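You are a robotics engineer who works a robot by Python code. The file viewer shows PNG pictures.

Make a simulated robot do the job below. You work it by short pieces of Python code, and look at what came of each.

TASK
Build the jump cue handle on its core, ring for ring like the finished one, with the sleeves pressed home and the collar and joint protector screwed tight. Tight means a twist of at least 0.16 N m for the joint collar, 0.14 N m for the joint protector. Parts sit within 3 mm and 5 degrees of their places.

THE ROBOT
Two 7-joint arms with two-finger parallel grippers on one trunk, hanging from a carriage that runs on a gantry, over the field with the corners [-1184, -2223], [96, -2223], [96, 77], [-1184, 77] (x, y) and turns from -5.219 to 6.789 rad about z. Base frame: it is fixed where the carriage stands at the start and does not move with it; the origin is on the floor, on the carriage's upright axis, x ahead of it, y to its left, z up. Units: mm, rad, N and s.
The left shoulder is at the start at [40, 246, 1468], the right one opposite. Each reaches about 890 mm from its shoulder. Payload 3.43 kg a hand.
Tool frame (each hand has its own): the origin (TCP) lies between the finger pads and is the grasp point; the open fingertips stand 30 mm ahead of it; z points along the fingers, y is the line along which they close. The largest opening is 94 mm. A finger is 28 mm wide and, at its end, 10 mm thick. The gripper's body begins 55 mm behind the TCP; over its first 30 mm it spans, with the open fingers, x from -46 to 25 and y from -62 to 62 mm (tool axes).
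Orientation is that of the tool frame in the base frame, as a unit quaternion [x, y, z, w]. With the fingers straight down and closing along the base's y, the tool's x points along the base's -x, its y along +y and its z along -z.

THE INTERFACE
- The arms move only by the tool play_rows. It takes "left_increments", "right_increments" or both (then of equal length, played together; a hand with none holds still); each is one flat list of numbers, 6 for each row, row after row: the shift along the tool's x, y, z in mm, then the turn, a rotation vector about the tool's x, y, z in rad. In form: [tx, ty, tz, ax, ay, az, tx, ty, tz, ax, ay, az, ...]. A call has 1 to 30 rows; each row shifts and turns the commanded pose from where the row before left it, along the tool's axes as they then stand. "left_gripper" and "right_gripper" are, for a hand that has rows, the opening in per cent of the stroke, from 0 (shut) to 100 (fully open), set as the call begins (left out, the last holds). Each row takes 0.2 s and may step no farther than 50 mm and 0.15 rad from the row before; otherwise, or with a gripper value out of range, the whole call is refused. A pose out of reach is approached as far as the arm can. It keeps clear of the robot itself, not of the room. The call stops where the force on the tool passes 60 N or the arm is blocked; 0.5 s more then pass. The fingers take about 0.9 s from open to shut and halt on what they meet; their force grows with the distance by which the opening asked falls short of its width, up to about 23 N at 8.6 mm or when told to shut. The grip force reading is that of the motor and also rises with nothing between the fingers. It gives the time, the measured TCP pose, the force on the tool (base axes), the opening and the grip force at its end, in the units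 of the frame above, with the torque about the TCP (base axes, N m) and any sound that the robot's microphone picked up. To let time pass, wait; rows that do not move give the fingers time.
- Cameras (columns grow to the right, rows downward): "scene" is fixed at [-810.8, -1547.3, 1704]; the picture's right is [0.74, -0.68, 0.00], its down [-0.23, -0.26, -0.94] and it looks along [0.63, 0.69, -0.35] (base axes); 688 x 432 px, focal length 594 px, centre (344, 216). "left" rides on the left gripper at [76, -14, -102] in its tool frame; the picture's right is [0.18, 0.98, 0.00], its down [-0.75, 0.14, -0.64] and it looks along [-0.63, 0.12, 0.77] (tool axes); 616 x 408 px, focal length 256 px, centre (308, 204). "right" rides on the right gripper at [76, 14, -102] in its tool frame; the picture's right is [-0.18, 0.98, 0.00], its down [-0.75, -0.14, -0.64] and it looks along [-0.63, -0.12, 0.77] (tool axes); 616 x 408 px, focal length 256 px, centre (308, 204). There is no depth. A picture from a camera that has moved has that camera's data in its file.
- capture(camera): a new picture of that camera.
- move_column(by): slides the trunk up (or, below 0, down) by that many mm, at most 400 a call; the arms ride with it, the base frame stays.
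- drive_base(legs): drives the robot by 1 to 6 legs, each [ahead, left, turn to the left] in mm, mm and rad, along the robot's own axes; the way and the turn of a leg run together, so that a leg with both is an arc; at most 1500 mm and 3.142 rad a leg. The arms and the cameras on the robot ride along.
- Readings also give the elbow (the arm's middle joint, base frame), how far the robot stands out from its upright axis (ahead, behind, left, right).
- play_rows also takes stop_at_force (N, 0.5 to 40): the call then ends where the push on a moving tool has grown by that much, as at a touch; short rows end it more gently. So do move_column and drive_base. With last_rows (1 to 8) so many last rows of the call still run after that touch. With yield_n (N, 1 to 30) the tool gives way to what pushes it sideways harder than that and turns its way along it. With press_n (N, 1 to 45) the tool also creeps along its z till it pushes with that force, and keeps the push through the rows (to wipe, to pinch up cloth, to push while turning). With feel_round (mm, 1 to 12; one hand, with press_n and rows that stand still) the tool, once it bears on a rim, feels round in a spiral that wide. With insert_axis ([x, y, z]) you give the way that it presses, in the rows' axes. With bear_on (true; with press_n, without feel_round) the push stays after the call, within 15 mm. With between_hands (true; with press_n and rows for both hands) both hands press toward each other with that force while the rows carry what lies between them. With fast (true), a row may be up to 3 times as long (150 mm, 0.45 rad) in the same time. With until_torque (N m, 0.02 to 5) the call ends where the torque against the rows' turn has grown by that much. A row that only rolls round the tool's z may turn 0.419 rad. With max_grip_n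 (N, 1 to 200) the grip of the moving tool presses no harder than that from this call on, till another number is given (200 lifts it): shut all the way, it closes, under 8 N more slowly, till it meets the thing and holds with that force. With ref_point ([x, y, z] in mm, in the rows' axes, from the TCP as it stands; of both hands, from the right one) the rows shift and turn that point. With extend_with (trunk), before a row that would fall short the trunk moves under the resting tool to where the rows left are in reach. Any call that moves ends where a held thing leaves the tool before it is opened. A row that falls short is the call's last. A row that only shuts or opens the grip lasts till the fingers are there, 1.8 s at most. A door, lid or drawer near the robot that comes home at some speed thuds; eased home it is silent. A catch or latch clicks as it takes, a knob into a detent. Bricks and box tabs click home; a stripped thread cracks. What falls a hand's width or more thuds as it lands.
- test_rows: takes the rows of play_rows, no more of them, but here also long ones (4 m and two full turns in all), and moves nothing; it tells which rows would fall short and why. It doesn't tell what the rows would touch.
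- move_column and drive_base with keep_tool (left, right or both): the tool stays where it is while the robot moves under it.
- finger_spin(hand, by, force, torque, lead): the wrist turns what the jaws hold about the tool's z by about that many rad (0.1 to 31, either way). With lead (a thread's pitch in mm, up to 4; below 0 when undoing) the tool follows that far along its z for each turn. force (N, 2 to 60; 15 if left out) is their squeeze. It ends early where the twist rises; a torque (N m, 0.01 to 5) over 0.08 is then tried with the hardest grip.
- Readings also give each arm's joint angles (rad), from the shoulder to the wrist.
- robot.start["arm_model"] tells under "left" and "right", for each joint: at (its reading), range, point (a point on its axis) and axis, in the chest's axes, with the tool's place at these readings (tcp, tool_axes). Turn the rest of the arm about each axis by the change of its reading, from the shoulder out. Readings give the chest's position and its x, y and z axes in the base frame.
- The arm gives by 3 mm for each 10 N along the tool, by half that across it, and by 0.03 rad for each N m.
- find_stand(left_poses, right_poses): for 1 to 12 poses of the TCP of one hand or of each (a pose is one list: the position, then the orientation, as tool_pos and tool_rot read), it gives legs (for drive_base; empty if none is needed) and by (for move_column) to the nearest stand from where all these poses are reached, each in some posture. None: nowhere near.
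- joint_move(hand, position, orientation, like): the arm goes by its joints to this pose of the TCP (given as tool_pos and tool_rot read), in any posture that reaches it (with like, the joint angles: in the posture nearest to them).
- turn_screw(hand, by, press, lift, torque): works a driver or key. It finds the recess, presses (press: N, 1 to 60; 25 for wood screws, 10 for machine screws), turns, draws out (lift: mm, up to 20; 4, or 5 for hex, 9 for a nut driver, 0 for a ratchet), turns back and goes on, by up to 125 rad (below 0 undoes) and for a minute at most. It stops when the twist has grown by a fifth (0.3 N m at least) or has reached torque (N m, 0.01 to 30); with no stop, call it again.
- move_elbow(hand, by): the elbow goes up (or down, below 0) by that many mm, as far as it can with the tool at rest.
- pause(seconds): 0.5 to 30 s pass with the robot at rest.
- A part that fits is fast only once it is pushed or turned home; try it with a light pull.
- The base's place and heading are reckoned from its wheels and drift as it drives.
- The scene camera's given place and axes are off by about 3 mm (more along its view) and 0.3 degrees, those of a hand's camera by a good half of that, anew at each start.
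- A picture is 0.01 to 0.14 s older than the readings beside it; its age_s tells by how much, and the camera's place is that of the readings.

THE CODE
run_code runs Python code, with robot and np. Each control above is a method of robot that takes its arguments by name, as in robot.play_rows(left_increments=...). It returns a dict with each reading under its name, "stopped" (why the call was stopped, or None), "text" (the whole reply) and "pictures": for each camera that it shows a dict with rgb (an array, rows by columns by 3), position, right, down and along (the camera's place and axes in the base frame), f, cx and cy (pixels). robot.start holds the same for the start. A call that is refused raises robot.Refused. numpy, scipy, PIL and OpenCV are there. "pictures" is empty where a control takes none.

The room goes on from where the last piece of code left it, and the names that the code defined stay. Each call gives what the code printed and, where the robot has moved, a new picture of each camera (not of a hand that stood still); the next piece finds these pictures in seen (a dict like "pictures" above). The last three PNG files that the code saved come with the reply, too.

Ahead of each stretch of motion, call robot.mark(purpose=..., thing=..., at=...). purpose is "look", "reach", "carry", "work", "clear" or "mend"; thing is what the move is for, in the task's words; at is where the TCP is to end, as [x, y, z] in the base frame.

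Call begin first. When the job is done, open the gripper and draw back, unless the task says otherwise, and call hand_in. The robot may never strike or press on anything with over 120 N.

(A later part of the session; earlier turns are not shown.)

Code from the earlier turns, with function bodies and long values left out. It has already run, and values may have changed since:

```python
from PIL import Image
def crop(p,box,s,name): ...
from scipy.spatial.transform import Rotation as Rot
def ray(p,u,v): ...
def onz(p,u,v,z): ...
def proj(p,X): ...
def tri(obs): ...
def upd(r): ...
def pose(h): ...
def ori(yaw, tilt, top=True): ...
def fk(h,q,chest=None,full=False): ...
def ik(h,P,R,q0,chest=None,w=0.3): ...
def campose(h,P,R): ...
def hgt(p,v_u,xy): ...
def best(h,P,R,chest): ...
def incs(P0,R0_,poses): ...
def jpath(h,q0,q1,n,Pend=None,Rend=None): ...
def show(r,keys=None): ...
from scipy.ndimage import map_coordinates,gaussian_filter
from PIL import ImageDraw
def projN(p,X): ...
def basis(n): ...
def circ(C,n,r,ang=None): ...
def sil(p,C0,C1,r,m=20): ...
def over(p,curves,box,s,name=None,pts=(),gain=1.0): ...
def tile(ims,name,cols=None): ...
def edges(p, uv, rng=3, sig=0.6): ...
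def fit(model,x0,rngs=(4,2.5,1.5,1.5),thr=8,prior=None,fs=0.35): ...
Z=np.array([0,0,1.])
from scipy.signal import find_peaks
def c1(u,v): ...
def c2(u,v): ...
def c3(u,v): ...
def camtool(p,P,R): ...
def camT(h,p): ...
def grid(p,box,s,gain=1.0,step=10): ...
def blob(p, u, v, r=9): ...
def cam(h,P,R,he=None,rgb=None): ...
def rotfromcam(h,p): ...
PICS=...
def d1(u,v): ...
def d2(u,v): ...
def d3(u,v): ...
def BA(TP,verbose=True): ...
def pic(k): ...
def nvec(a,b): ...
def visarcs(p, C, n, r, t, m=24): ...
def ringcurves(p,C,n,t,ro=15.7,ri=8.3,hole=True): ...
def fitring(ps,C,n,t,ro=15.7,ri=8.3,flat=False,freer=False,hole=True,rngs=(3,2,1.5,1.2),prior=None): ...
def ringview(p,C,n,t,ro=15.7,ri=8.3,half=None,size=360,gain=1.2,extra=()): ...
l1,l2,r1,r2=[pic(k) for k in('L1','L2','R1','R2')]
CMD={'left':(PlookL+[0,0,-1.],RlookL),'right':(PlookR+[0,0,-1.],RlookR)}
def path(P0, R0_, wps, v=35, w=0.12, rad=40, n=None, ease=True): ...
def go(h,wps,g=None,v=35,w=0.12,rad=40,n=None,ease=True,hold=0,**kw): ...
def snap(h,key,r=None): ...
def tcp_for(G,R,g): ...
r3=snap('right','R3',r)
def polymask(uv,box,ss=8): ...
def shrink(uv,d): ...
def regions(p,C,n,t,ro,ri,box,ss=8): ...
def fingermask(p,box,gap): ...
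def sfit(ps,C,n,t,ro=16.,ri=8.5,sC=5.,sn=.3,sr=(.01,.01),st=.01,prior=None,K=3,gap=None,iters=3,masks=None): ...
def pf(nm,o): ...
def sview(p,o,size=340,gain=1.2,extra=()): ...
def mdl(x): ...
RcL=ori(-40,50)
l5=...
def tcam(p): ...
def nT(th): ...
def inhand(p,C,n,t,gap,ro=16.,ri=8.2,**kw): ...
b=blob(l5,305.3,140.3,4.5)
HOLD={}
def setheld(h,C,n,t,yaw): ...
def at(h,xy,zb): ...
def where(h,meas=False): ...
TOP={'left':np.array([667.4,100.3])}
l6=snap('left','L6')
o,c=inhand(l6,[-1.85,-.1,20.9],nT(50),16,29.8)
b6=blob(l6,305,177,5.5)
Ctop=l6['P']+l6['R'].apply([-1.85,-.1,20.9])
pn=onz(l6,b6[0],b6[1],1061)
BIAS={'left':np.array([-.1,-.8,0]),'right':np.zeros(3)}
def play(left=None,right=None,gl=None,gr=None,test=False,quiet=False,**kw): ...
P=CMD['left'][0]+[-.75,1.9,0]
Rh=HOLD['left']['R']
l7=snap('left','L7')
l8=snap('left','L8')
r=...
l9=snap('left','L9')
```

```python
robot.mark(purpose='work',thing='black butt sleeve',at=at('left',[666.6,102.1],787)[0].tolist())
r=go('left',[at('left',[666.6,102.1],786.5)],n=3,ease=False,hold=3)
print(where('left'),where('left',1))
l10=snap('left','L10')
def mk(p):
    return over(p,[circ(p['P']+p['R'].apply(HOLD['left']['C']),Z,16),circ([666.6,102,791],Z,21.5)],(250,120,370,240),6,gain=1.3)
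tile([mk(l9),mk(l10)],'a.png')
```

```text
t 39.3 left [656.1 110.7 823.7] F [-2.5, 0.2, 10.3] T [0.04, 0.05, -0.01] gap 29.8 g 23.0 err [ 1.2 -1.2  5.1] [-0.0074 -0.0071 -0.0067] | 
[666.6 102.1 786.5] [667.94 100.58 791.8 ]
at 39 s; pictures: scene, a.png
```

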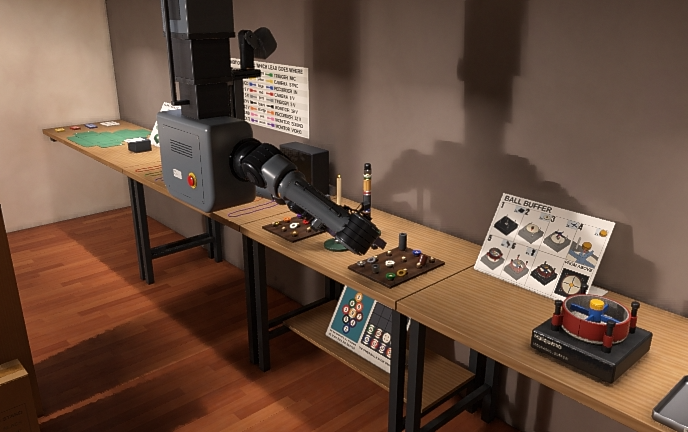

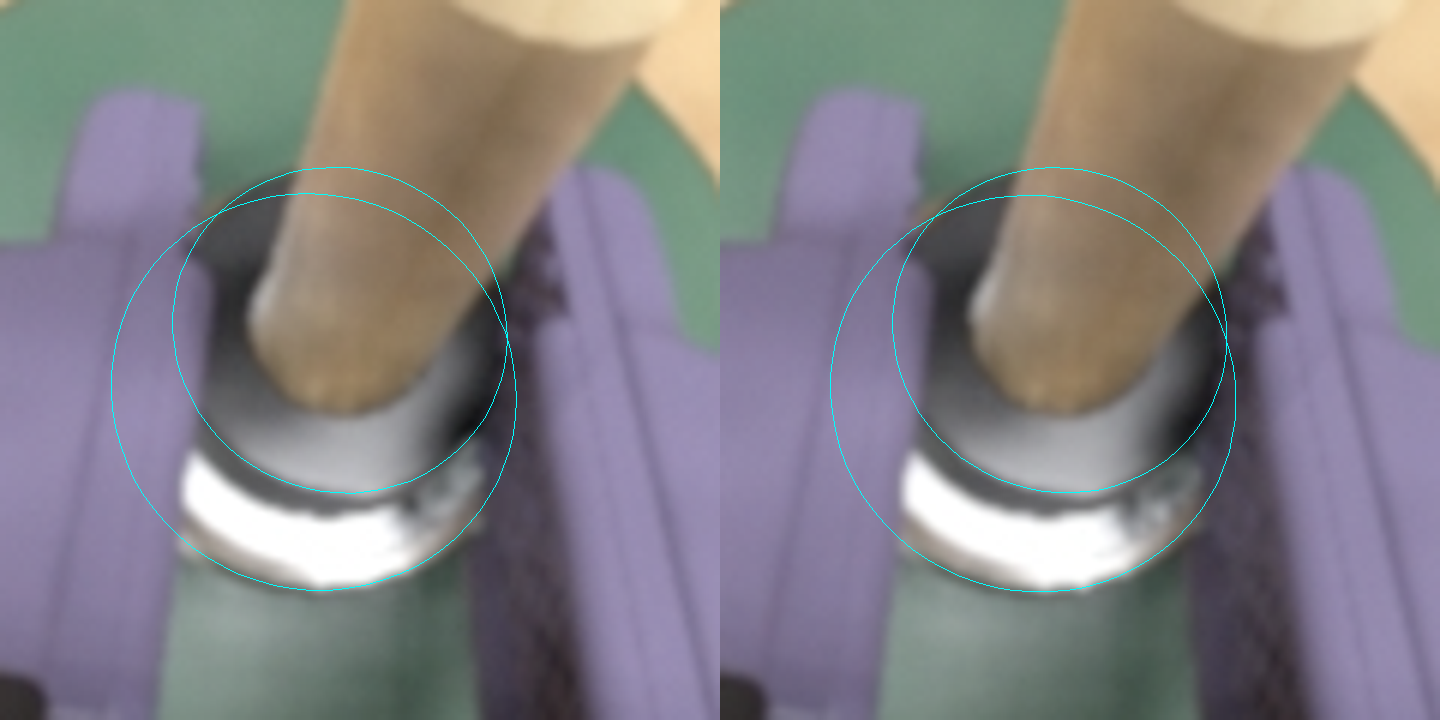

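```python
r=go('left',[at('left',[666.9,101.8],780.5)],n=2,ease=False,hold=2)
print(where('left'),where('left',1))
r=go('left',[at('left',[666.6,102.1],791)],n=2,ease=False)
def mdl(x):
    o=[]
    for p,z0,z1 in((r2,790,1040),(r1,950,1040),(l1,800,1040),(r3,800,860),(l5,830,1040),(l8,800,900)):
        o+=[(p,c) for c in sil(p,[x[0],x[1],z0],[x[0],x[1],z1],x[2],40)]
    return o
x,res,obs=fit(mdl,[839,122,16],rngs=(4,3,2,1.5));print(x,res);MX=x
def unwrap(p,xy,r_,z0,z1,aw=.5):
    v=np.array(p['position'])[:2]-xy;a0=np.arctan2(v[1],v[0]);zs=np.arange(z1,z0,-0.25);an=a0+np.linspace(-1.2,1.2,120)
    X=np.stack([xy[0]+r_*np.cos(an)[None,:]+0*zs[:,None],xy[1]+r_*np.sin(an)[None,:]+0*zs[:,None],zs[:,None]+0*an[None,:]],-1)
    uv=projN(p,X)-.5;U=np.stack([map_coordinates(p['rgb'][...,k].astype(float),[uv[...,1],uv[...,0]],order=1) for k in range(3)],-1)
    im=Image.new('RGB',(170,len(zs)),'white');im.paste(Image.fromarray(U.astype(np.uint8)),(0,0));d=ImageDraw.Draw(im)
    for z in range(int(z0),int(z1),10): d.line([(120,(z1-z)*4),(130,(z1-z)*4)],fill='black');d.text((133,(z1-z)*4-5),str(z),fill='black')
    pr=U[:,35:85].mean(1);g=np.linalg.norm(pr[4:]-pr[:-4],axis=1)
    return im,[(float(zs[2+i]),int(g[i])) for i in find_peaks(g,height=12,distance=10)[0]][::-1]
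im,e=unwrap(r2,MX[:2],16,770,1080);print(e)
```

```text
t 40.2 left [656.1 110.8 823.5] F [-7.4, 4.0, 22.6] T [0.03, 0.07, 0.03] gap 29.8 g 23.1 err [ 0.9 -0.8 10.9] [-0.0112 -0.0125 -0.0031] | 
[666.9 101.8 780.5] [668.15 100.61 791.7 ]
t 41.1 left [655.7 110.4 823.8] F [0.1, 0.3, 1.0] T [-0.01, -0.02, 0.03] gap 29.7 g 22.9 err [ 0.8 -1.5  0.7] [-0.0004 -0.004   0.0005] | 
[841.1143957  121.16659434  15.70629006] 0.29863925506369415
[(775.75, 61), (787.5, 134), (790.75, 228), (808.0, 47), (813.0, 92), (822.25, 159), (827.5, 130), (860.25, 84), (866.75, 161), (873.5, 98), (876.75, 17), (880.25, 174), (938.5, 46), (943.25, 145), (950.0, 60), (956.5, 103), (1002.5, 82), (1007.75, 63), (1016.25, 114), (1024.0, 143), (1029.25, 58), (1048.0, 45), (1063.5, 29), (1066.25, 78)]
at 41 s; pictures: scene
```

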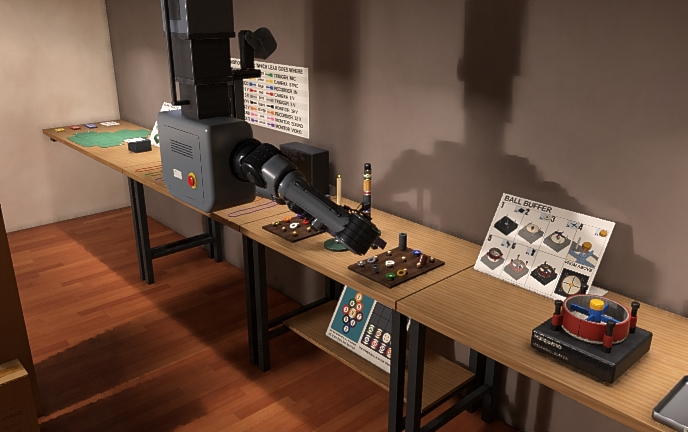

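```python
def shifted(k,d):
    h,P,R,rgb=PICS[k];PICS[k]=(h,P+np.array(d,float),R,rgb);return pic(k)
l2=shifted('L2',[.8,.3,0]);l3=shifted('L3',[.1,1.6,0])
ZT=771.
def leanprior(t,w=1.5): return lambda C,n:[(C[2]-t*n[2]-16*np.hypot(n[0],n[1])-ZT)*w]
ims=[];PT={}
for nm,C,n,t,ps,gaps in(('G2',[680.6,292.1,782],nvec(.39,.1),5,[l2,l3,r1],[94,51,None]),('red',[710.5,364.5,785],nvec(-.42,-.04),8,[l2,l3,r1],[94,51,None]),
    ('G1',[607,434,782],nvec(.39,-.1),5,[l1,l2,l3],[94,94,51]),('W1',[635,360.5,785],nvec(-.42,.04),8,[l1,l2,l3],[94,94,51])):
    o=sfit(ps,C,n,t,ro=16,ri=8.3,sr=(.01,.3),sn=.1,gap=gaps,prior=None if r1 in [p for p in ps if p is r1] else leanprior(t)) if False else sfit(ps,C,n,t,ro=16,ri=8.3,sr=(.01,.3),sn=.1,gap=gaps,prior=None if any(p is r1 for p in ps) else leanprior(t))
    pf(nm,o);PT[nm]=o;print('  low edge z',o['C'][2]-t*o['n'][2]-16*np.hypot(*o['n'][:2]));ims+=[sview(p,o,300) for p in ps]
tile(ims,'a.png',3)
```

```text
G2 [680.9  291.83 782.44] [0.395 0.118 0.911] tilt 24.3 t 5.00 ro 16.00 ri 8.31 [np.float64(8.6), np.float64(7.1), np.float64(7.4)] [0.08 0.07 0.09 0.12 0.12]
  low edge z 771.2930737025172
red [709.7 364.6 785.4] [-0.416 -0.035  0.909] tilt 24.7 t 8.00 ro 16.00 ri 8.06 [np.float64(9.7), np.float64(7.0), np.float64(10.8)] [0.05 0.02 0.06 0.1  0.08]
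  low edge z 771.4543489079114
G1 [608.92 433.99 780.27] [ 0.307 -0.059  0.95 ] tilt 18.2 t 5.00 ro 16.00 ri 8.47 [np.float64(4.3), np.float64(5.9), np.float64(5.2)] [0.07 0.07 0.2  0.13 0.17]
  low edge z 770.5076523574991
W1 [633.38 361.13 786.9 ] [-0.412 -0.005  0.911] tilt 24.3 t 8.00 ro 16.00 ri 7.74 [np.float64(8.7), np.float64(9.8), np.float64(6.4)] [0.04 0.02 0.08 0.08 0.08]
  low edge z 773.0211446822922
at 41 s; pictures: a.png
```

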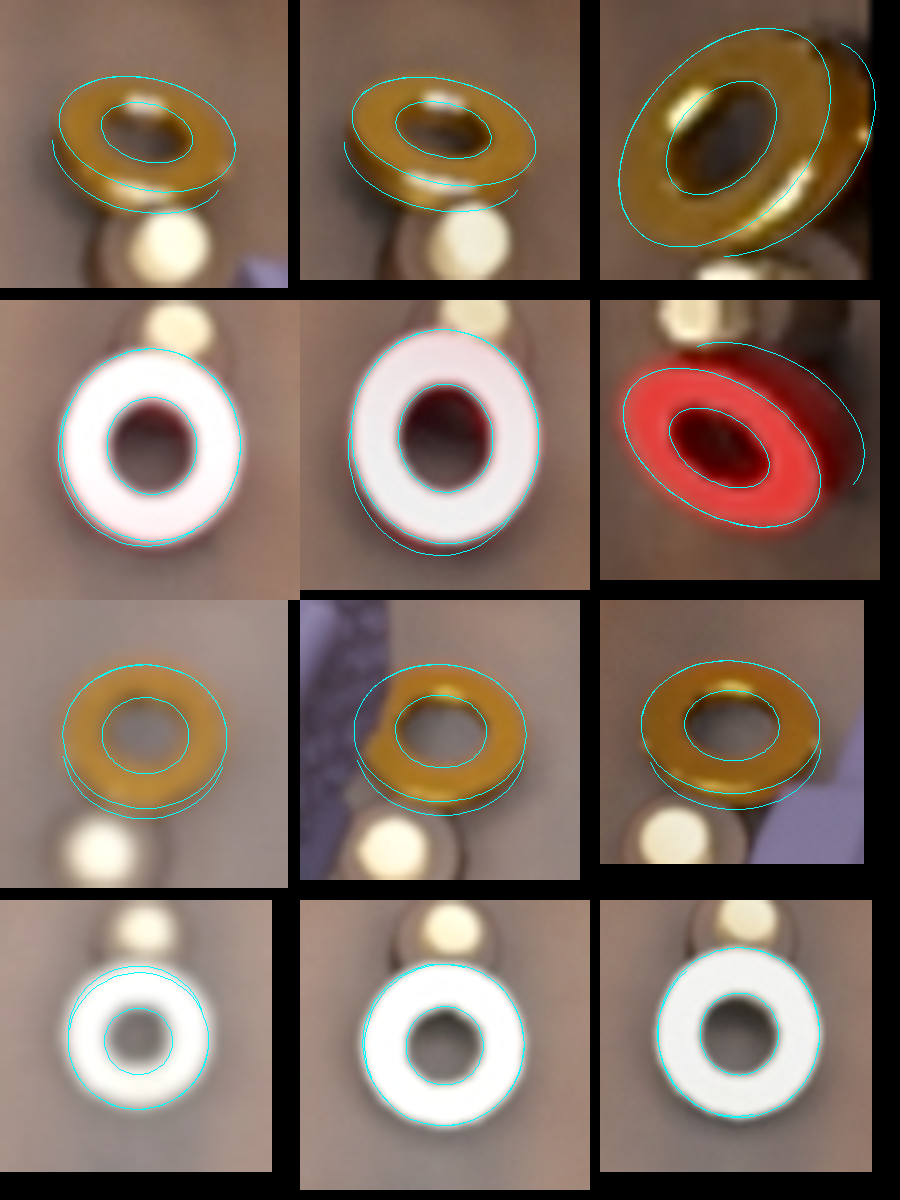

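```python
def hdv(yaw): return np.array([np.cos(np.radians(yaw)),np.sin(np.radians(yaw)),0])
def grasp_pose(C,n,depth,yaw,th,g):
    # the point 'depth' under the top face lies at tool (g[0],0,g[1]); the fingers make the angle th with the part's axis
    n=np.array(n,float)/np.linalg.norm(n);y=np.cross(n,hdv(yaw));y/=np.linalg.norm(y);f=np.cross(y,n);t=np.radians(th)
    z=f*np.sin(t)-n*np.cos(t);x=f*np.cos(t)+n*np.sin(t);R=Rot.from_matrix(np.c_[x,np.cross(z,x),z])
    P=tcp_for(np.array(C)-n*depth,R,g);return P,R
def lowest(P,R): return min((P+R.apply([x,y,30]))[2] for x in(-14,14) for y in(-28,28)).round(1)
o=PT['G1'];Pg,Rg=grasp_pose(o['C'],o['n'],2.5,-10,50,(-7,25));print(Pg,lowest(Pg,Rg))
robot.mark(purpose='clear',thing='black butt sleeve',at=(CMD['left'][0]-hdv(-40)*45+[0,0,30]).tolist())
P0,R0c=CMD['left']
r=go('left',[(P0+[0,0,1],R0c)],g=55,n=2,ease=False)
robot.mark(purpose='reach',thing='first gold ring',at=Pg.tolist())
pre=Pg+[-5,0,30]
r=go('left',[(P0-hdv(-40)*55+[0,0,35],R0c),(pre+[0,-40,35],Rg),(pre,Rg)],rad=45)
p=snap('left','L11');o2=sfit([p],o['C'],o['n'],5,ri=8.3,sr=(.01,.3),sn=.1,gap=[51],prior=leanprior(5));pf('G1',o2)
tile([sview(p,o,600),sview(p,o2,600)],'a.png')
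```

```text
[601.03615581 435.25640446 802.83201475] 769.8
t 42.2 left [655.5 110.2 823.4] F [-0.1, 0.1, -0.9] T [0.0, -0.02, -0.03] gap 51.8 g 0.0 err [ 0.6 -1.7 -0.7] [-0.0004 -0.004   0.0005] | 
t 45.4 left [596.4 434.6 832.5] F [0.8, -0.2, 1.8] T [0.0, 0.01, 0.01] gap 51.8 g 0.0 err [ 0.4 -0.7 -0.3] [-0.0038 -0.0021  0.0002] | 
G1 [609.33 432.84 779.52] [ 0.346 -0.062  0.936] tilt 20.6 t 5.00 ro 16.00 ri 8.65 [np.float64(6.8)] [0.04 0.05 0.23 0.21 0.17]
at 45 s; pictures: scene, left, a.png
```

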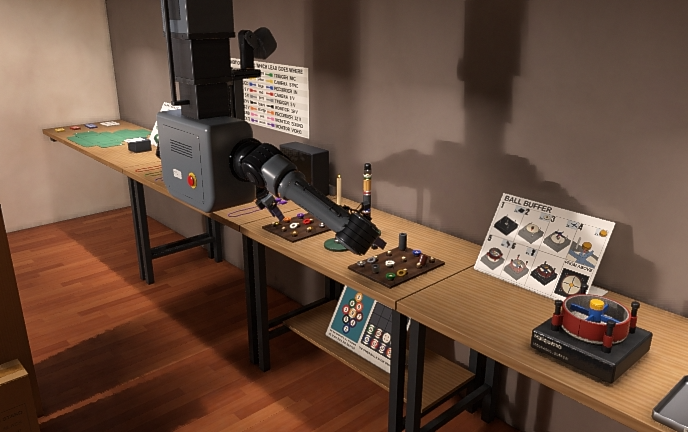

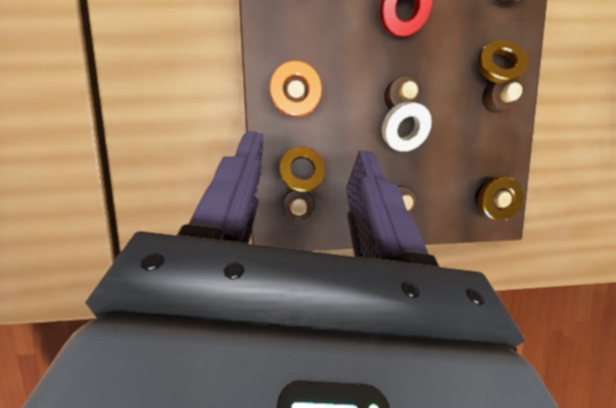

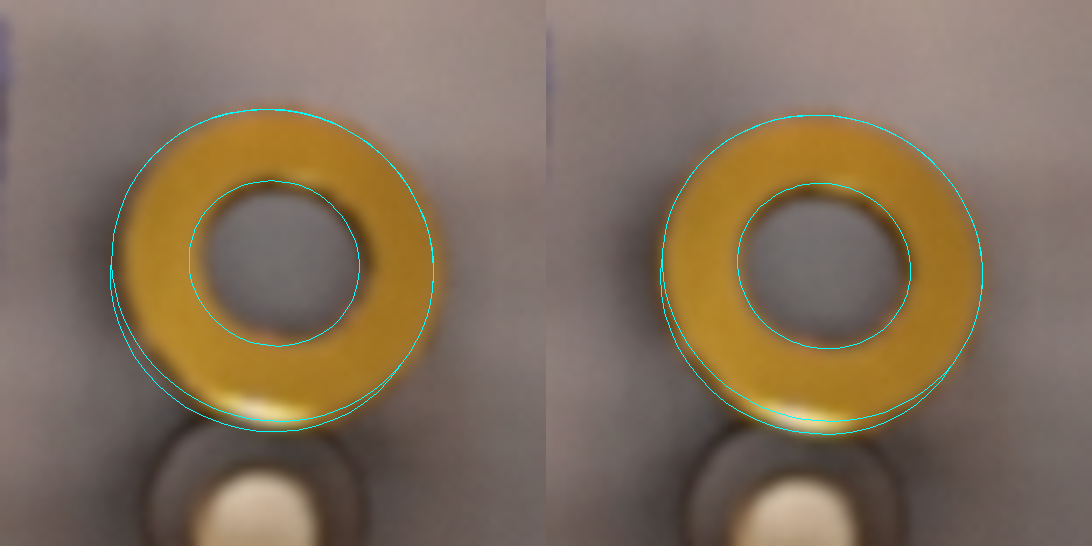

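```python
def pick(h,Pg,Rg,lift,key,guard=4,grip=0,v=7):
    r=go(h,[(Pg,Rg)],v=v,ease=False,stop_at_force=guard)
    if r['stopped']:
        Pg=CMD[h][0]+[0,0,1.];print('touched; backed off to',Pg)
    r=go(h,[(Pg,Rg)],g=grip,n=1)
    snap(h,key+'g');return r,Pg
n=nvec(.35*np.cos(np.radians(-10.5)),.35*np.sin(np.radians(-10.5)));C=np.array([609.1,433.6,781.5])
Pg,Rg=grasp_pose(C,n,2.5,-10.5,50,(-8.5,25.3));print(Pg,lowest(Pg,Rg))
r,Pg=pick('left',Pg,Rg,0,'L12')
robot.mark(purpose='carry',thing='first gold ring',at=tcp_for([666.6,102,820],RcL,(-8.5,25.3)).tolist())
r=go('left',[(Pg+n*25,Rg)],v=12,ease=False)
p=snap('left','L12');o,c=inhand(p,np.array([-8.5,0,25.3])+2.5*nT(50),nT(50),5,r['left_finger_gap'],ri=8.5)
tile([over(pic('L12g'),[],(260,130,350,220),7,gain=1.3),sview(c,o,600,1.3)],'a.png')
```

```text
[603.25838991 434.68267844 805.36260416] 772.4
t 46.9 left [603.7 434.6 805.9] F [-1.1, 0.0, -0.6] T [-0.01, 0.01, -0.03] gap 51.8 g 0.0 err [ 0.4 -0.1  0.5] [ 0.003  -0.0034 -0.0024] | 
t 48.1 left [603.6 434.3 805.6] F [-0.2, -1.0, 0.0] T [0.02, 0.01, -0.03] gap 30.5 g 23.2 err [ 0.3 -0.4  0.2] [-0.0001 -0.0007 -0.0052] | 
t 49.2 left [611.4 432.1 829.5] F [-1.0, 0.2, -0.6] T [0.0, -0.02, 0.0] gap 30.5 g 22.9 err [-0.5 -1.   0.7] [-0.0001 -0.0007 -0.0052] | 
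inhand C [-6.79 -0.05 25.76] theta 50.5 ny -0.010 ro 16.00 ri 8.56 [np.float64(10.9)] [0.15 0.08 0.18 0.21 0.21]
at 49 s; pictures: scene, left, a.png
```

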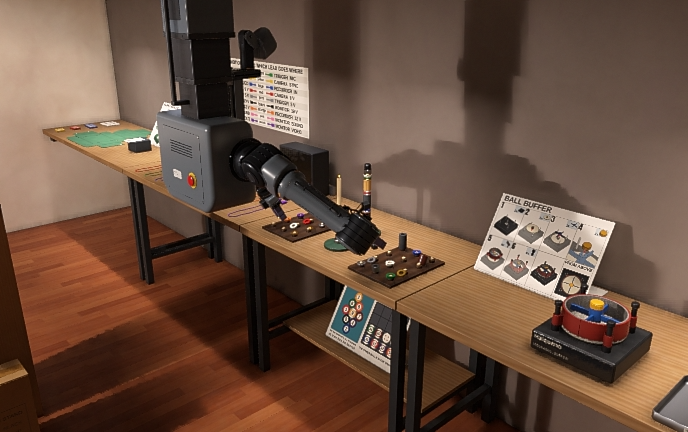

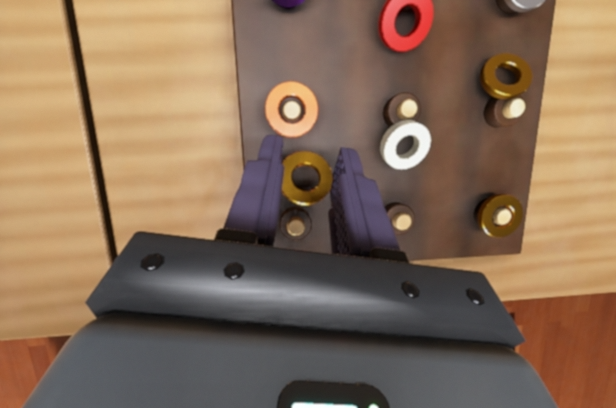

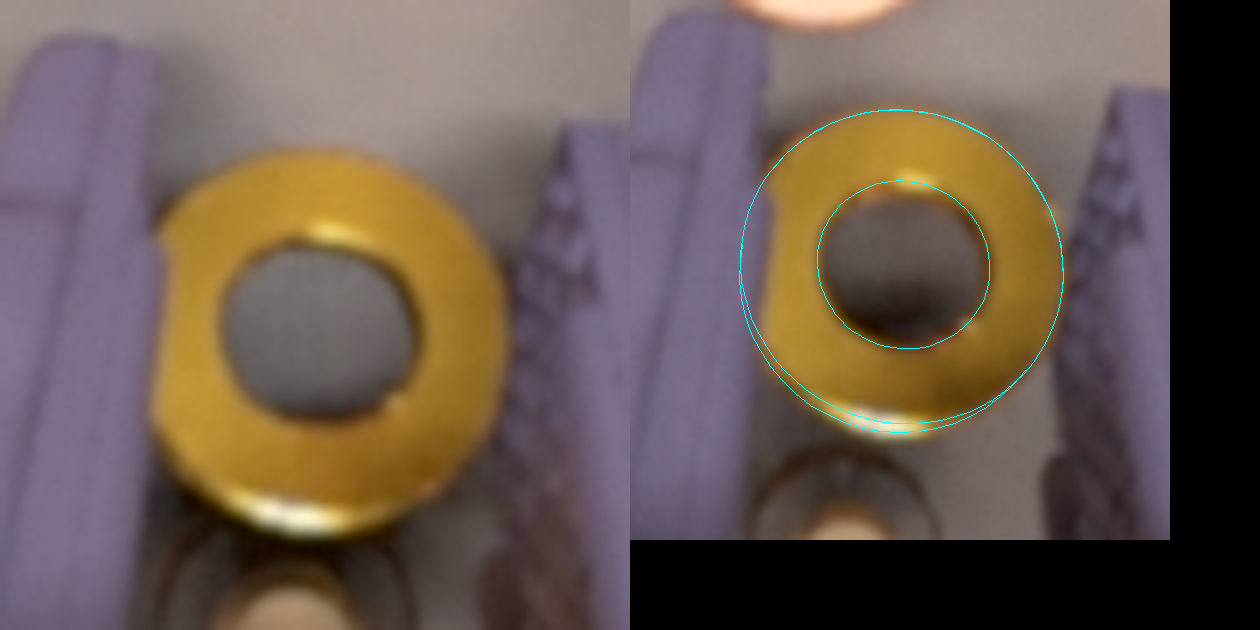

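```python
TOP['left']=np.array([666.85,101.9]);STACK=808.
def below(h):
    H=HOLD[h];return float(-min(H['R'].apply(np.array([x,0,30])-(H['C']-H['n']*H['t']))[2] for x in(-14,14)))
def carry(h,via,zb=1052,test=False):
    H=HOLD[h];b=max(0,below(h));P,R=at(h,TOP[h],1074+b*0);hd=R.apply([0,0,1.])*[1,1,0];
    side=CMD[h][0]-P;side[2]=0;side/=np.linalg.norm(side)
    wps=list(via)+[(P+side*55+[0,0,8+b],R),(P+[0,0,2],R)]
    p=path(*CMD[h],wps,v=36,w=.12,rad=[90]*len(via)+[30]);p+=[at(h,TOP[h],z) for z in(1067,1059,zb)]
    return play(**{h:p},test=test)
def thread(h,z1=1036,f=4):
    r=go(h,[at(h,TOP[h],z1)],v=4,ease=False,stop_at_force=f,hold=0);print('  bottom at',where(h),where(h,1));return r
def slide(h,zb,xy=None,v=24):
    r=go(h,[at(h,TOP[h] if xy is None else xy,zb)],v=v);print('  bottom at',where(h),where(h,1));return r
setheld('left',o['C']*[1,0,1],nT(50.3),5,-40);print(below('left'))
r=carry('left',[(np.array([600,330,1010.]),ori(-22,42))])
p=snap('left','L13');o2,c=inhand(p,o['C'],nT(50),5,r['left_finger_gap'],ri=8.5)
r=thread('left')
p2=snap('left','L14');tile([over(p,[],(260,130,350,220),7,gain=1.3),over(p2,[],(260,130,350,220),7,gain=1.3)],'a.png')
```

```text
3.2559687423216674
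t 53.2 left [ 654.1  110.3 1079. ] F [0.0, 0.2, -0.3] T [-0.02, -0.03, 0.04] gap 30.5 g 23.2 err [-0.9 -1.6  0.3] [-0.0047 -0.0001 -0.003 ] | 
inhand C [-6.84 -0.   25.68] theta 49.5 ny -0.008 ro 16.00 ri 8.68 [np.float64(19.6)] [0.25 0.08 0.33 0.3  0.29]
t 54.5 left [ 654.3  111.5 1061.3] F [2.6, 0.5, 0.1] T [0.0, -0.04, 0.01] gap 30.5 g 22.9 err [-0.7 -0.4 -1.4] [-0.0029 -0.0007  0.002 ] | 
  bottom at [ 666.85  101.9  1036.  ] [ 666.2   101.49 1034.66]
at 55 s; pictures: scene, left, a.png
```

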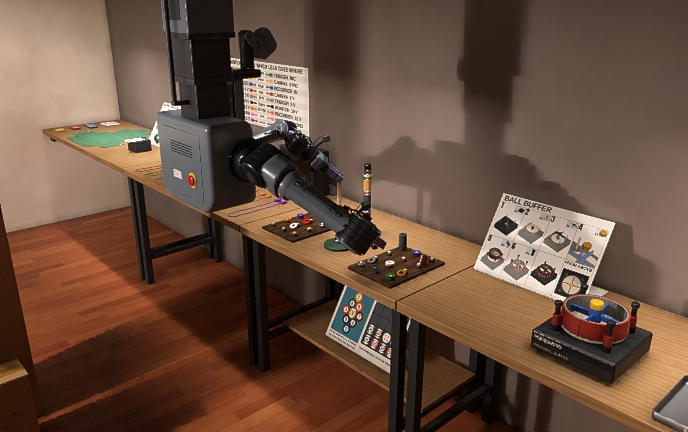

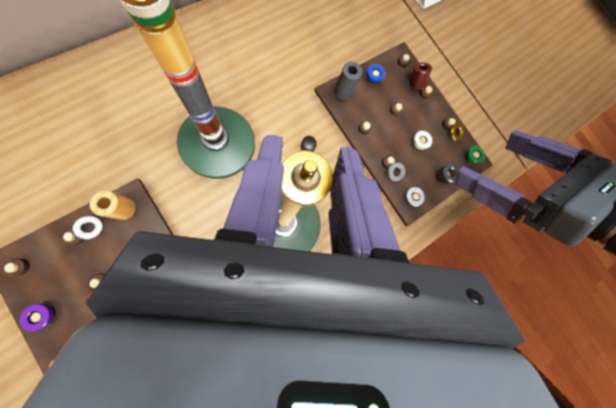

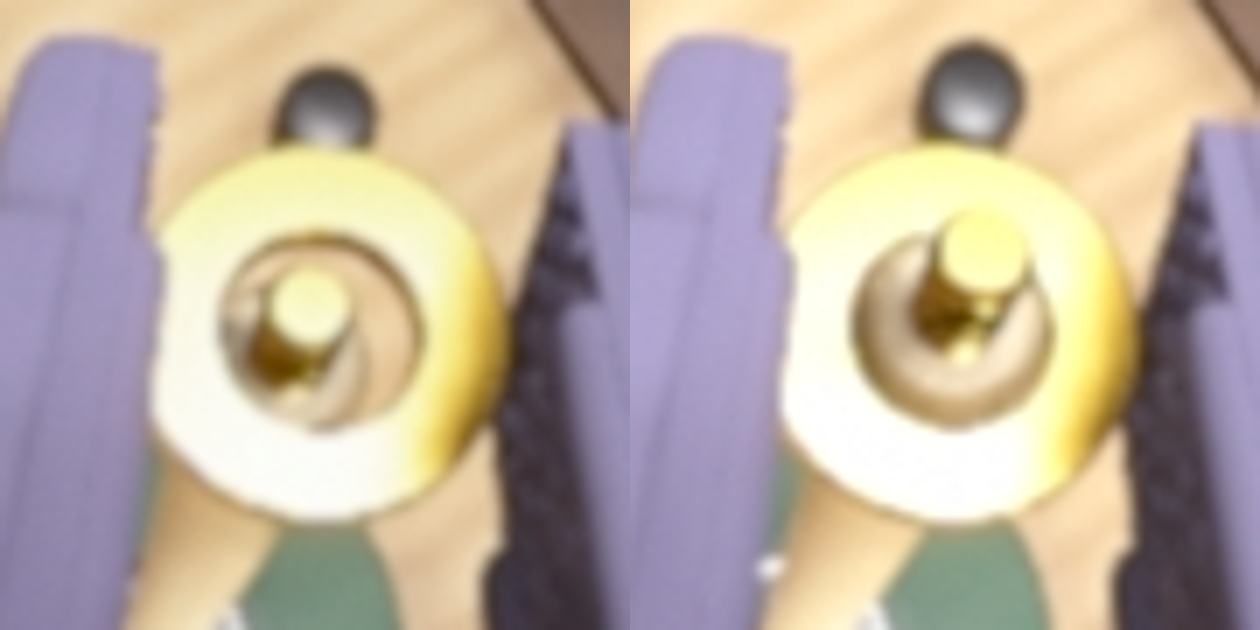

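```python
TOP['left']=np.array([667.3,102.1])
r=slide('left',STACK+below('left')+1.8,xy=[666.9,102.2])
p=snap('left','L15')
def release(h,thing,g=50):
    P0,R0c=CMD[h];hd=R0c.apply([0,0,1.])*[1,1,0];hd/=np.linalg.norm(hd)+1e-9;out=P0-hd*55+[0,0,30]
    robot.mark(purpose='clear',thing=thing,at=out.tolist())
    r=go(h,[(P0,R0c)],g=g,n=1);return (out,R0c)
if not r['stopped']:
    out=release('left','first gold ring',55);STACK=813.
    p2=snap('left','L16');tile([over(p,[],(250,120,370,240),5,gain=1.2),over(p2,[],(250,120,370,240),5,gain=1.2)],'a.png')
    o=PT['G2'];PgL,RgL=grasp_pose(o['C'],o['n'],2.5,14,50,(-8.5,25.3));print(PgL,lowest(PgL,RgL))
    PgR,RgR=grasp_pose([659.8,-188.5,789],Z,4,12,48.5,(-6,24));print(PgR,lowest(PgR,RgR))
    pl=path(*CMD['left'],[out,(PgL+[-20,-25,60],RgL),(PgL+[-5,0,30],RgL)],rad=40)
    pr=path(*CMD['right'],[(PgR+[-6,-1,32],RgR)],n=len(pl))
    t=play(left=pl,right=pr,test=True)
```

```text
t 57.3 left [655.2 110.  840.5] F [0.4, 1.5, 1.5] T [0.06, -0.02, 0.04] gap 30.5 g 23.0 err [ 0.2 -2.2  0.8] [-0.0038 -0.0004 -0.0005] | 
  bottom at [666.9  102.2  813.06] [667.06  99.94 813.86]
t 58.2 left [654.3 110.4 838.8] F [-0.1, 0.4, 0.8] T [0.0, -0.01, -0.01] gap 51.3 g 0.1 err [-0.7 -1.8 -0.9] [-0.003  -0.0007 -0.0022] | 
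[676.56560402 291.26339326 806.63974386] 773.0
[ 646.10669947 -191.41060088  805.39661548] 775.0
test 14 every row is in reach
at 58 s; pictures: scene, left, a.png
```

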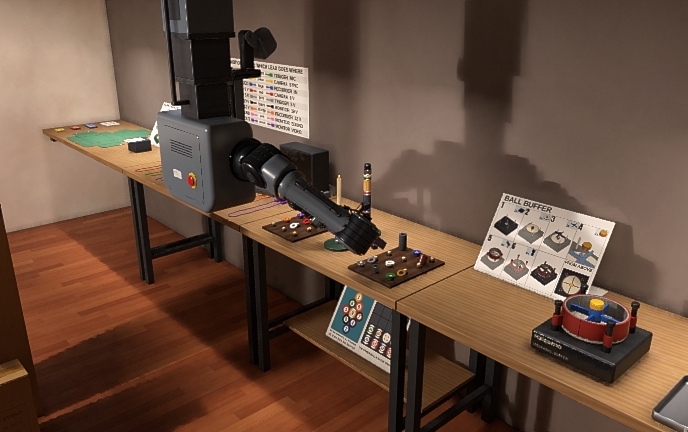

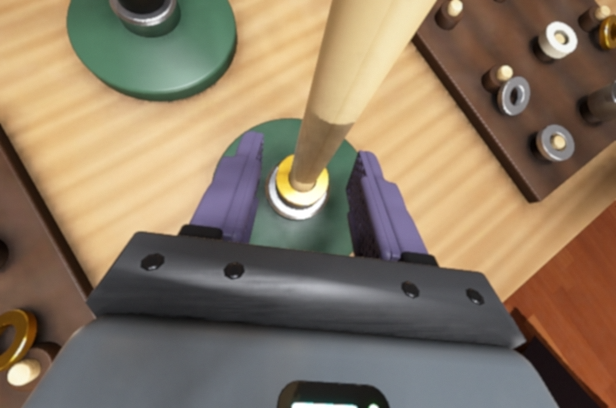

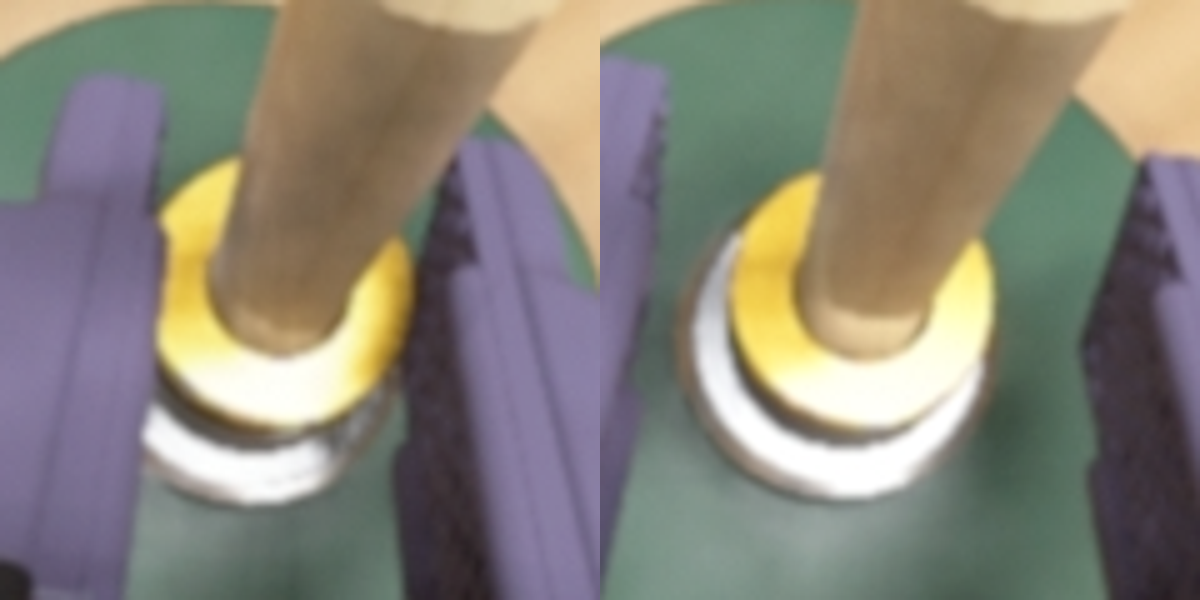

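```python
robot.mark(purpose='reach',thing='first white ring',at=PgR.tolist())
r=play(left=pl,right=pr,gr=55)
pL17=snap('left','L17');p=snap('right','R4')
o=sfit([p],[659.8,-188.5,789],Z,8,sC=[3,3,3],sn=.0001,sr=(.01,.3),gap=[51]);pf('W2',o)
o1=sfit([p],[659.8,-188.5,789],Z,8,sC=[3,3,.01],sn=.0001,sr=(.5,.3),gap=[51]);pf('W2',o1)
o2=sfit([pL17],PT['G2']['C'],PT['G2']['n'],5,ri=8.5,sr=(.01,.3),sn=.03,gap=[51],prior=leanprior(5));pf('G2',o2)
tile([sview(p,o1,600),sview(pL17,o2,600)],'a.png')
```

```text
t 61.5 left [668.3 290.4 835.9] F [0.6, 0.2, 0.1] T [-0.04, 0.01, -0.02] gap 51.3 g 0.0 err [-3.3 -0.9 -0.7] [ 0.0051 -0.0015  0.005 ] | 
t 61.5 right [ 640.8 -192.9  837.6] F [0.0, 0.6, 0.7] T [0.04, 0.0, 0.0] gap 52.0 g 0.1 err [ 0.7 -0.5  0.2] [ 0.004  -0.003  -0.0077] | 
W2 [ 659.18 -189.4   790.7 ] [0. 0. 1.] tilt 0.0 t 8.00 ro 16.00 ri 8.23 [np.float64(9.5)] [0.03 0.02 0.08 0.   0.  ]
W2 [ 659.56 -189.16  789.  ] [0. 0. 1.] tilt 0.0 t 8.00 ro 16.21 ri 8.27 [np.float64(10.3)] [0.02 0.02 0.   0.   0.  ]
G2 [679.87 291.85 780.33] [0.432 0.136 0.892] tilt 26.9 t 5.00 ro 16.00 ri 8.59 [np.float64(7.6)] [0.05 0.07 0.25 0.17 0.21]
at 61 s; pictures: scene, right, left, a.png
```

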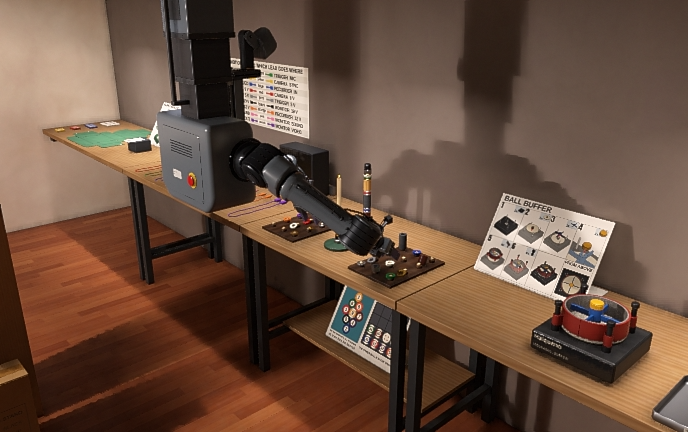

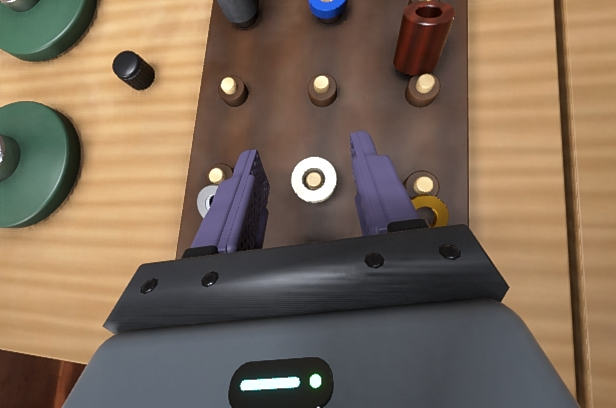

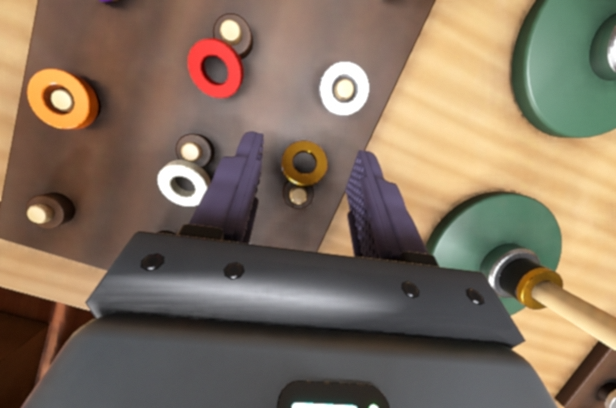

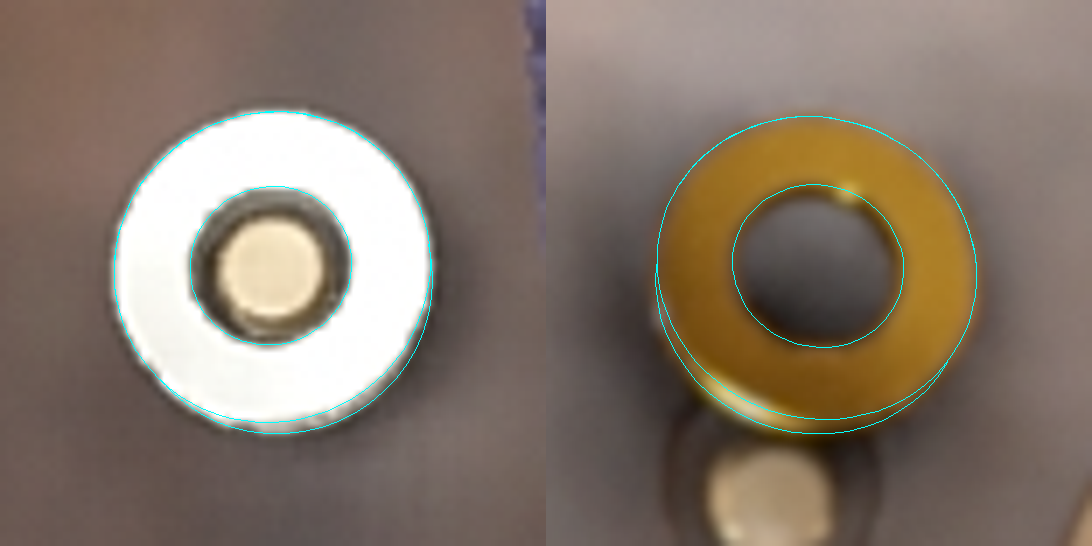

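```python
PgR,RgR=grasp_pose([659.3,-188.9,789],Z,4,12,48.5,(-6,24))
r,PgR=pick('right',PgR,RgR,0,'R5')
robot.mark(purpose='carry',thing='first white ring',at=tcp_for([666.6,102,822],ori(40,48.5),(-6,24)).tolist())
r=go('right',[(PgR+Z*22,RgR)],v=12,ease=False)
p=snap('right','R5');o,c=inhand(p,np.array([-6,0,24])+4*nT(48.5),nT(48.5),8,r['right_finger_gap'],ri=8.3,sr=(.15,.3),sC=1.)
sview(c,o,600,1.2).save('a.png')
TOP['right']=np.array([666.6,101.4]);setheld('right',o['C'],nT(48.5),8,40);print(below('right'))
viaR=[(np.array([625,-130,1010.]),ori(28,48.5))]
t=carry('right',viaR,test=True)
```

```text
t 63.2 right [ 643.7 -190.2  805.8] F [0.2, 0.1, 1.2] T [0.05, 0.01, 0.01] gap 52.0 g 0.0 err [-1.9  1.6  0.4] [ 0.004  -0.003  -0.0077] | 
t 64.4 right [ 645.6 -191.4  804.9] F [-0.4, -0.7, -0.6] T [0.01, 0.0, -0.02] gap 30.9 g 22.9 err [-0.   0.4 -0.5] [ 0.0034 -0.0031 -0.0015] | 
t 65.2 right [ 644.3 -191.3  826.8] F [0.5, -0.1, 0.1] T [0.0, 0.01, 0.01] gap 30.9 g 22.6 err [-1.3  0.5 -0.6] [ 0.0044 -0.003   0.0012] | 
inhand C [-1.81 -0.08 21.22] theta 49.1 ny -0.036 ro 16.09 ri 8.27 [np.float64(16.2)] [0.11 0.04 0.17 0.1  0.12]
6.949014593231945
test 18 every row is in reach
at 65 s; pictures: scene, right, a.png
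```

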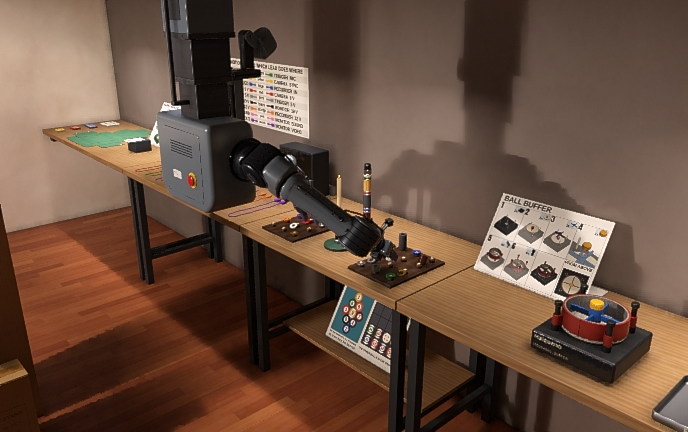

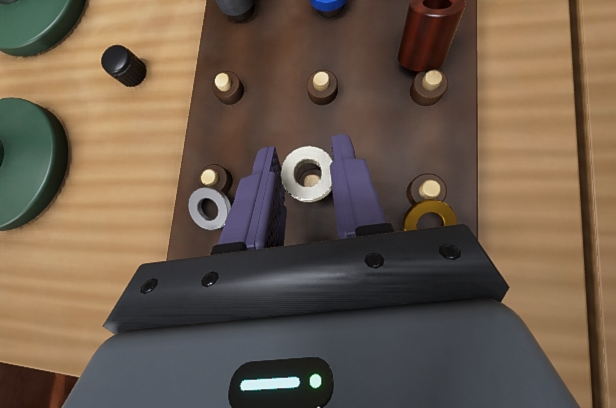

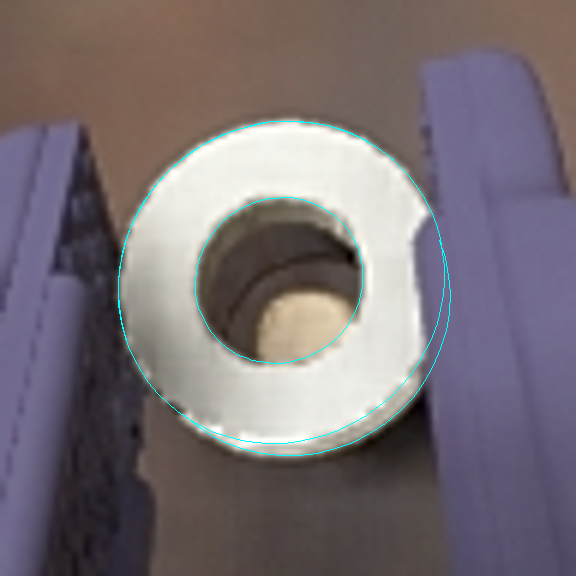

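```python
def pinoff(p,h,ztop=1061.,uv=None,show=True):
    H=HOLD[h];Ct=p['P']+p['R'].apply(H['C']);ex=projN(p,np.r_[Ct[:2],ztop]) if uv is None else np.array(uv,float)
    rr=3.0*255.6/np.linalg.norm(np.r_[Ct[:2],ztop]-p['position'])
    b=blob(p,ex[0],ex[1],rr);X=onz(p,b[0],b[1],ztop+(p['P'][2]-CMD[h][0][2]));d=(X-Ct)[:2]
    print('pin',b,'offset',d.round(2),'-> TOP',(where(h)[:2]+d).round(2))
    im=over(p,[circ(X,Z,3),circ(Ct,Z,8.3),circ(Ct,Z,16),circ(X-Z*16.5,Z,7.8)],(265,130,350,215),8,gain=1.2);return d,im
r=carry('right',viaR)
p=snap('right','R6');d,im=pinoff(p,'right');im.save('a.png')
```

```text
t 69.2 right [ 657.6   91.1 1074.7] F [0.3, -0.2, -0.1] T [0.03, 0.02, -0.02] gap 30.9 g 22.6 err [ 2.2 -0.8 -0.7] [ 0.004   0.0016 -0.0021] | 
pin [303.06 172.96   7.11   6.89   0.42] offset [-1.59  1.83] -> TOP [665.01 103.23]
at 69 s; pictures: scene, right, a.png
```

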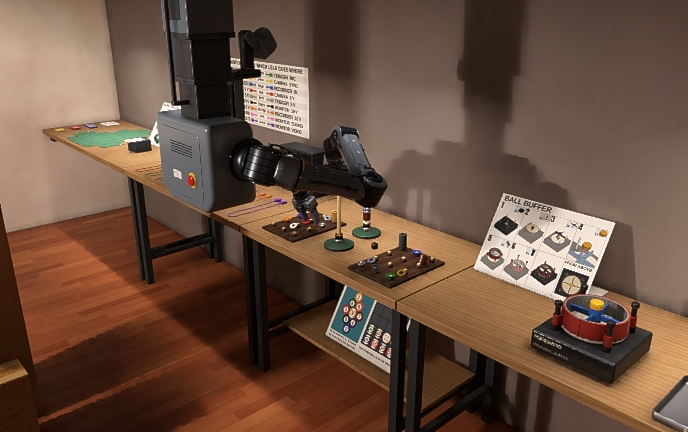

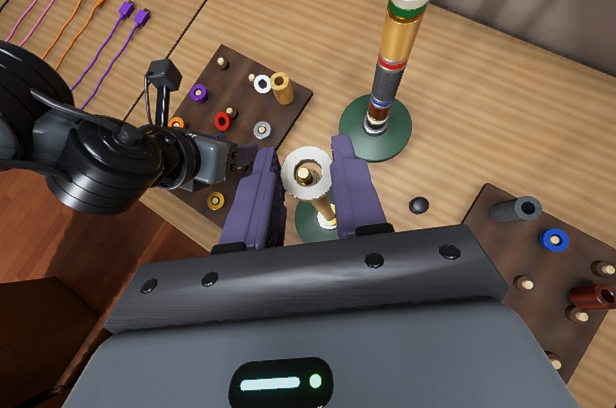

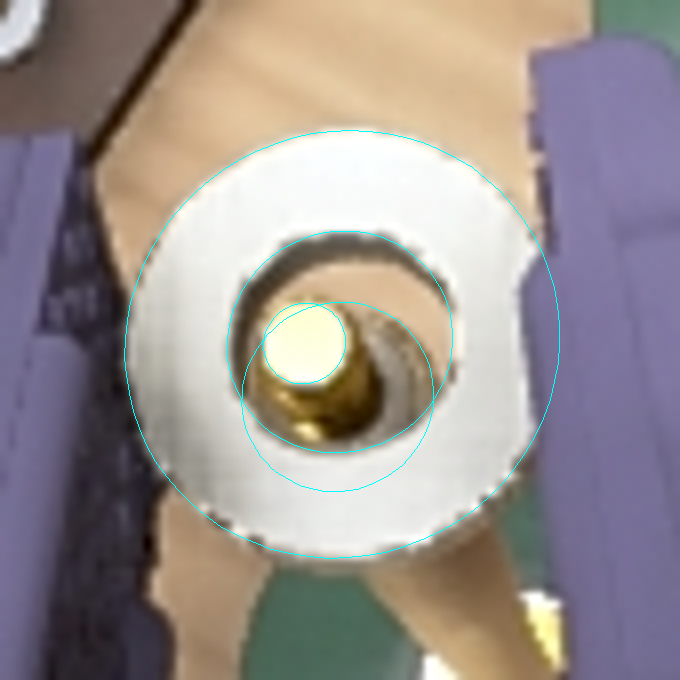

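```python
def thread(h,z1=1036,f=4,zfirst=1050):
    H=HOLD[h];ps=[at(h,TOP[h],zfirst)]+[at(h,TOP[h],z) for z in np.linspace(zfirst,z1,1+int(np.ceil((zfirst-z1)/4)))[1:]]
    r=play(**{h:ps},stop_at_force=f);print('  bottom at',where(h),where(h,1));return r
TOP['right']=np.array([665.2,103.1])
r=thread('right')
p=snap('right','R7');over(p,[],(265,130,350,215),8,gain=1.2).save('a.png')
```

```text
t 70.6 right [ 655.1   93.3 1060.6] F [-0.6, 0.6, 0.2] T [0.03, 0.0, 0.05] gap 30.9 g 23.2 err [ 1.1 -0.3  1.2] [0.0049 0.0019 0.0004] | 
  bottom at [ 665.2  103.1 1036. ] [ 666.26  102.92 1037.21]
at 71 s; pictures: scene, right, a.png
```

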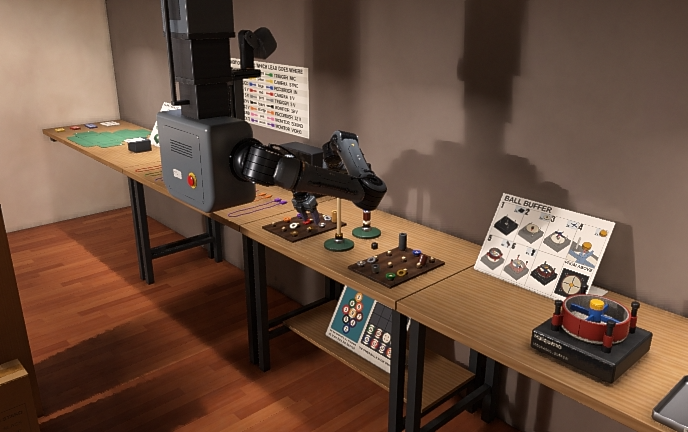

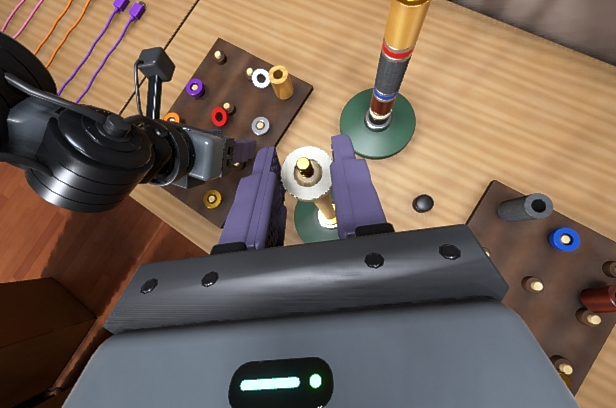

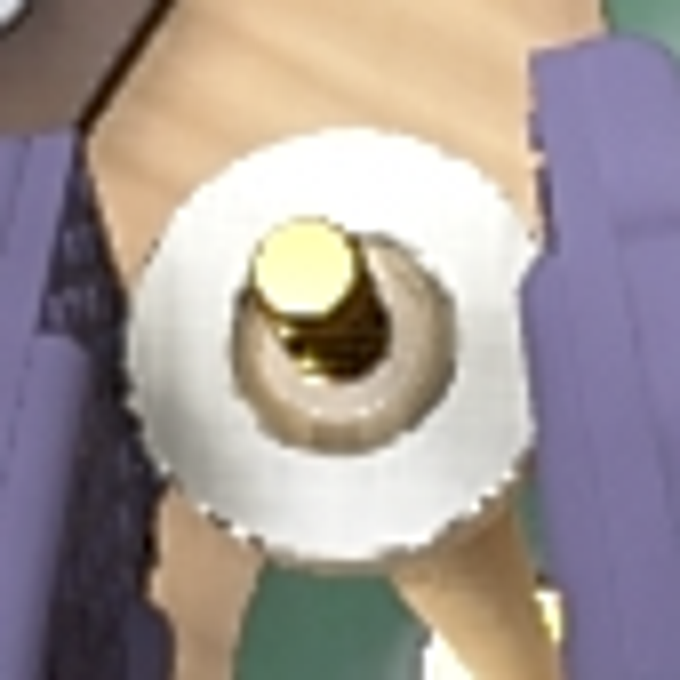

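```python
r=slide('right',STACK+below('right')+2,xy=[665.6,102.8])
if not r['stopped']:
    out=release('right','first white ring',55);STACK=821.
p2=snap('right','R8')
ps=[r3,pic('R4'),pic('R5'),pic('R6'),pic('R7')]
print(tri([(r3,190+960/5,35/5),(pic('R4'),429,12),(l1,380+832/4,737/4),(l5,411,66)]))
tile([grid(r3,(350,0,420,70),7,1.4),grid(pic('R4'),(385,0,465,90),6,1.4),grid(pic('R6'),(556,265,616,335),7,1.4),grid(l8,(435,0,495,60),8,1.4),over(p2,[],(250,120,370,240),4)],'a.png',3)
```

```text
t 73.3 right [655.7  92.9 844.2] F [-0.6, -0.2, -0.3] T [-0.02, -0.01, 0.01] gap 30.8 g 23.3 err [ 1.3 -0.4 -1.2] [0.0049 0.0019 0.0004] | 
  bottom at [665.6  102.8  821.95] [666.86 102.52 820.81]
t 74.0 right [656.1  93.2 847.5] F [-0.4, 0.3, -0.1] T [0.0, -0.02, 0.0] gap 51.8 g 0.0 err [ 1.7 -0.1  2.1] [0.0049 0.0019 0.0004] | 
(array([ 767.7, -258.2,  809.9]), [array([0.3, 1.3]), array([-1.1,  1. ]), array([ 1.1, -0.8]), array([-0.2,  0.3])])
at 74 s; pictures: scene, right, a.png
```

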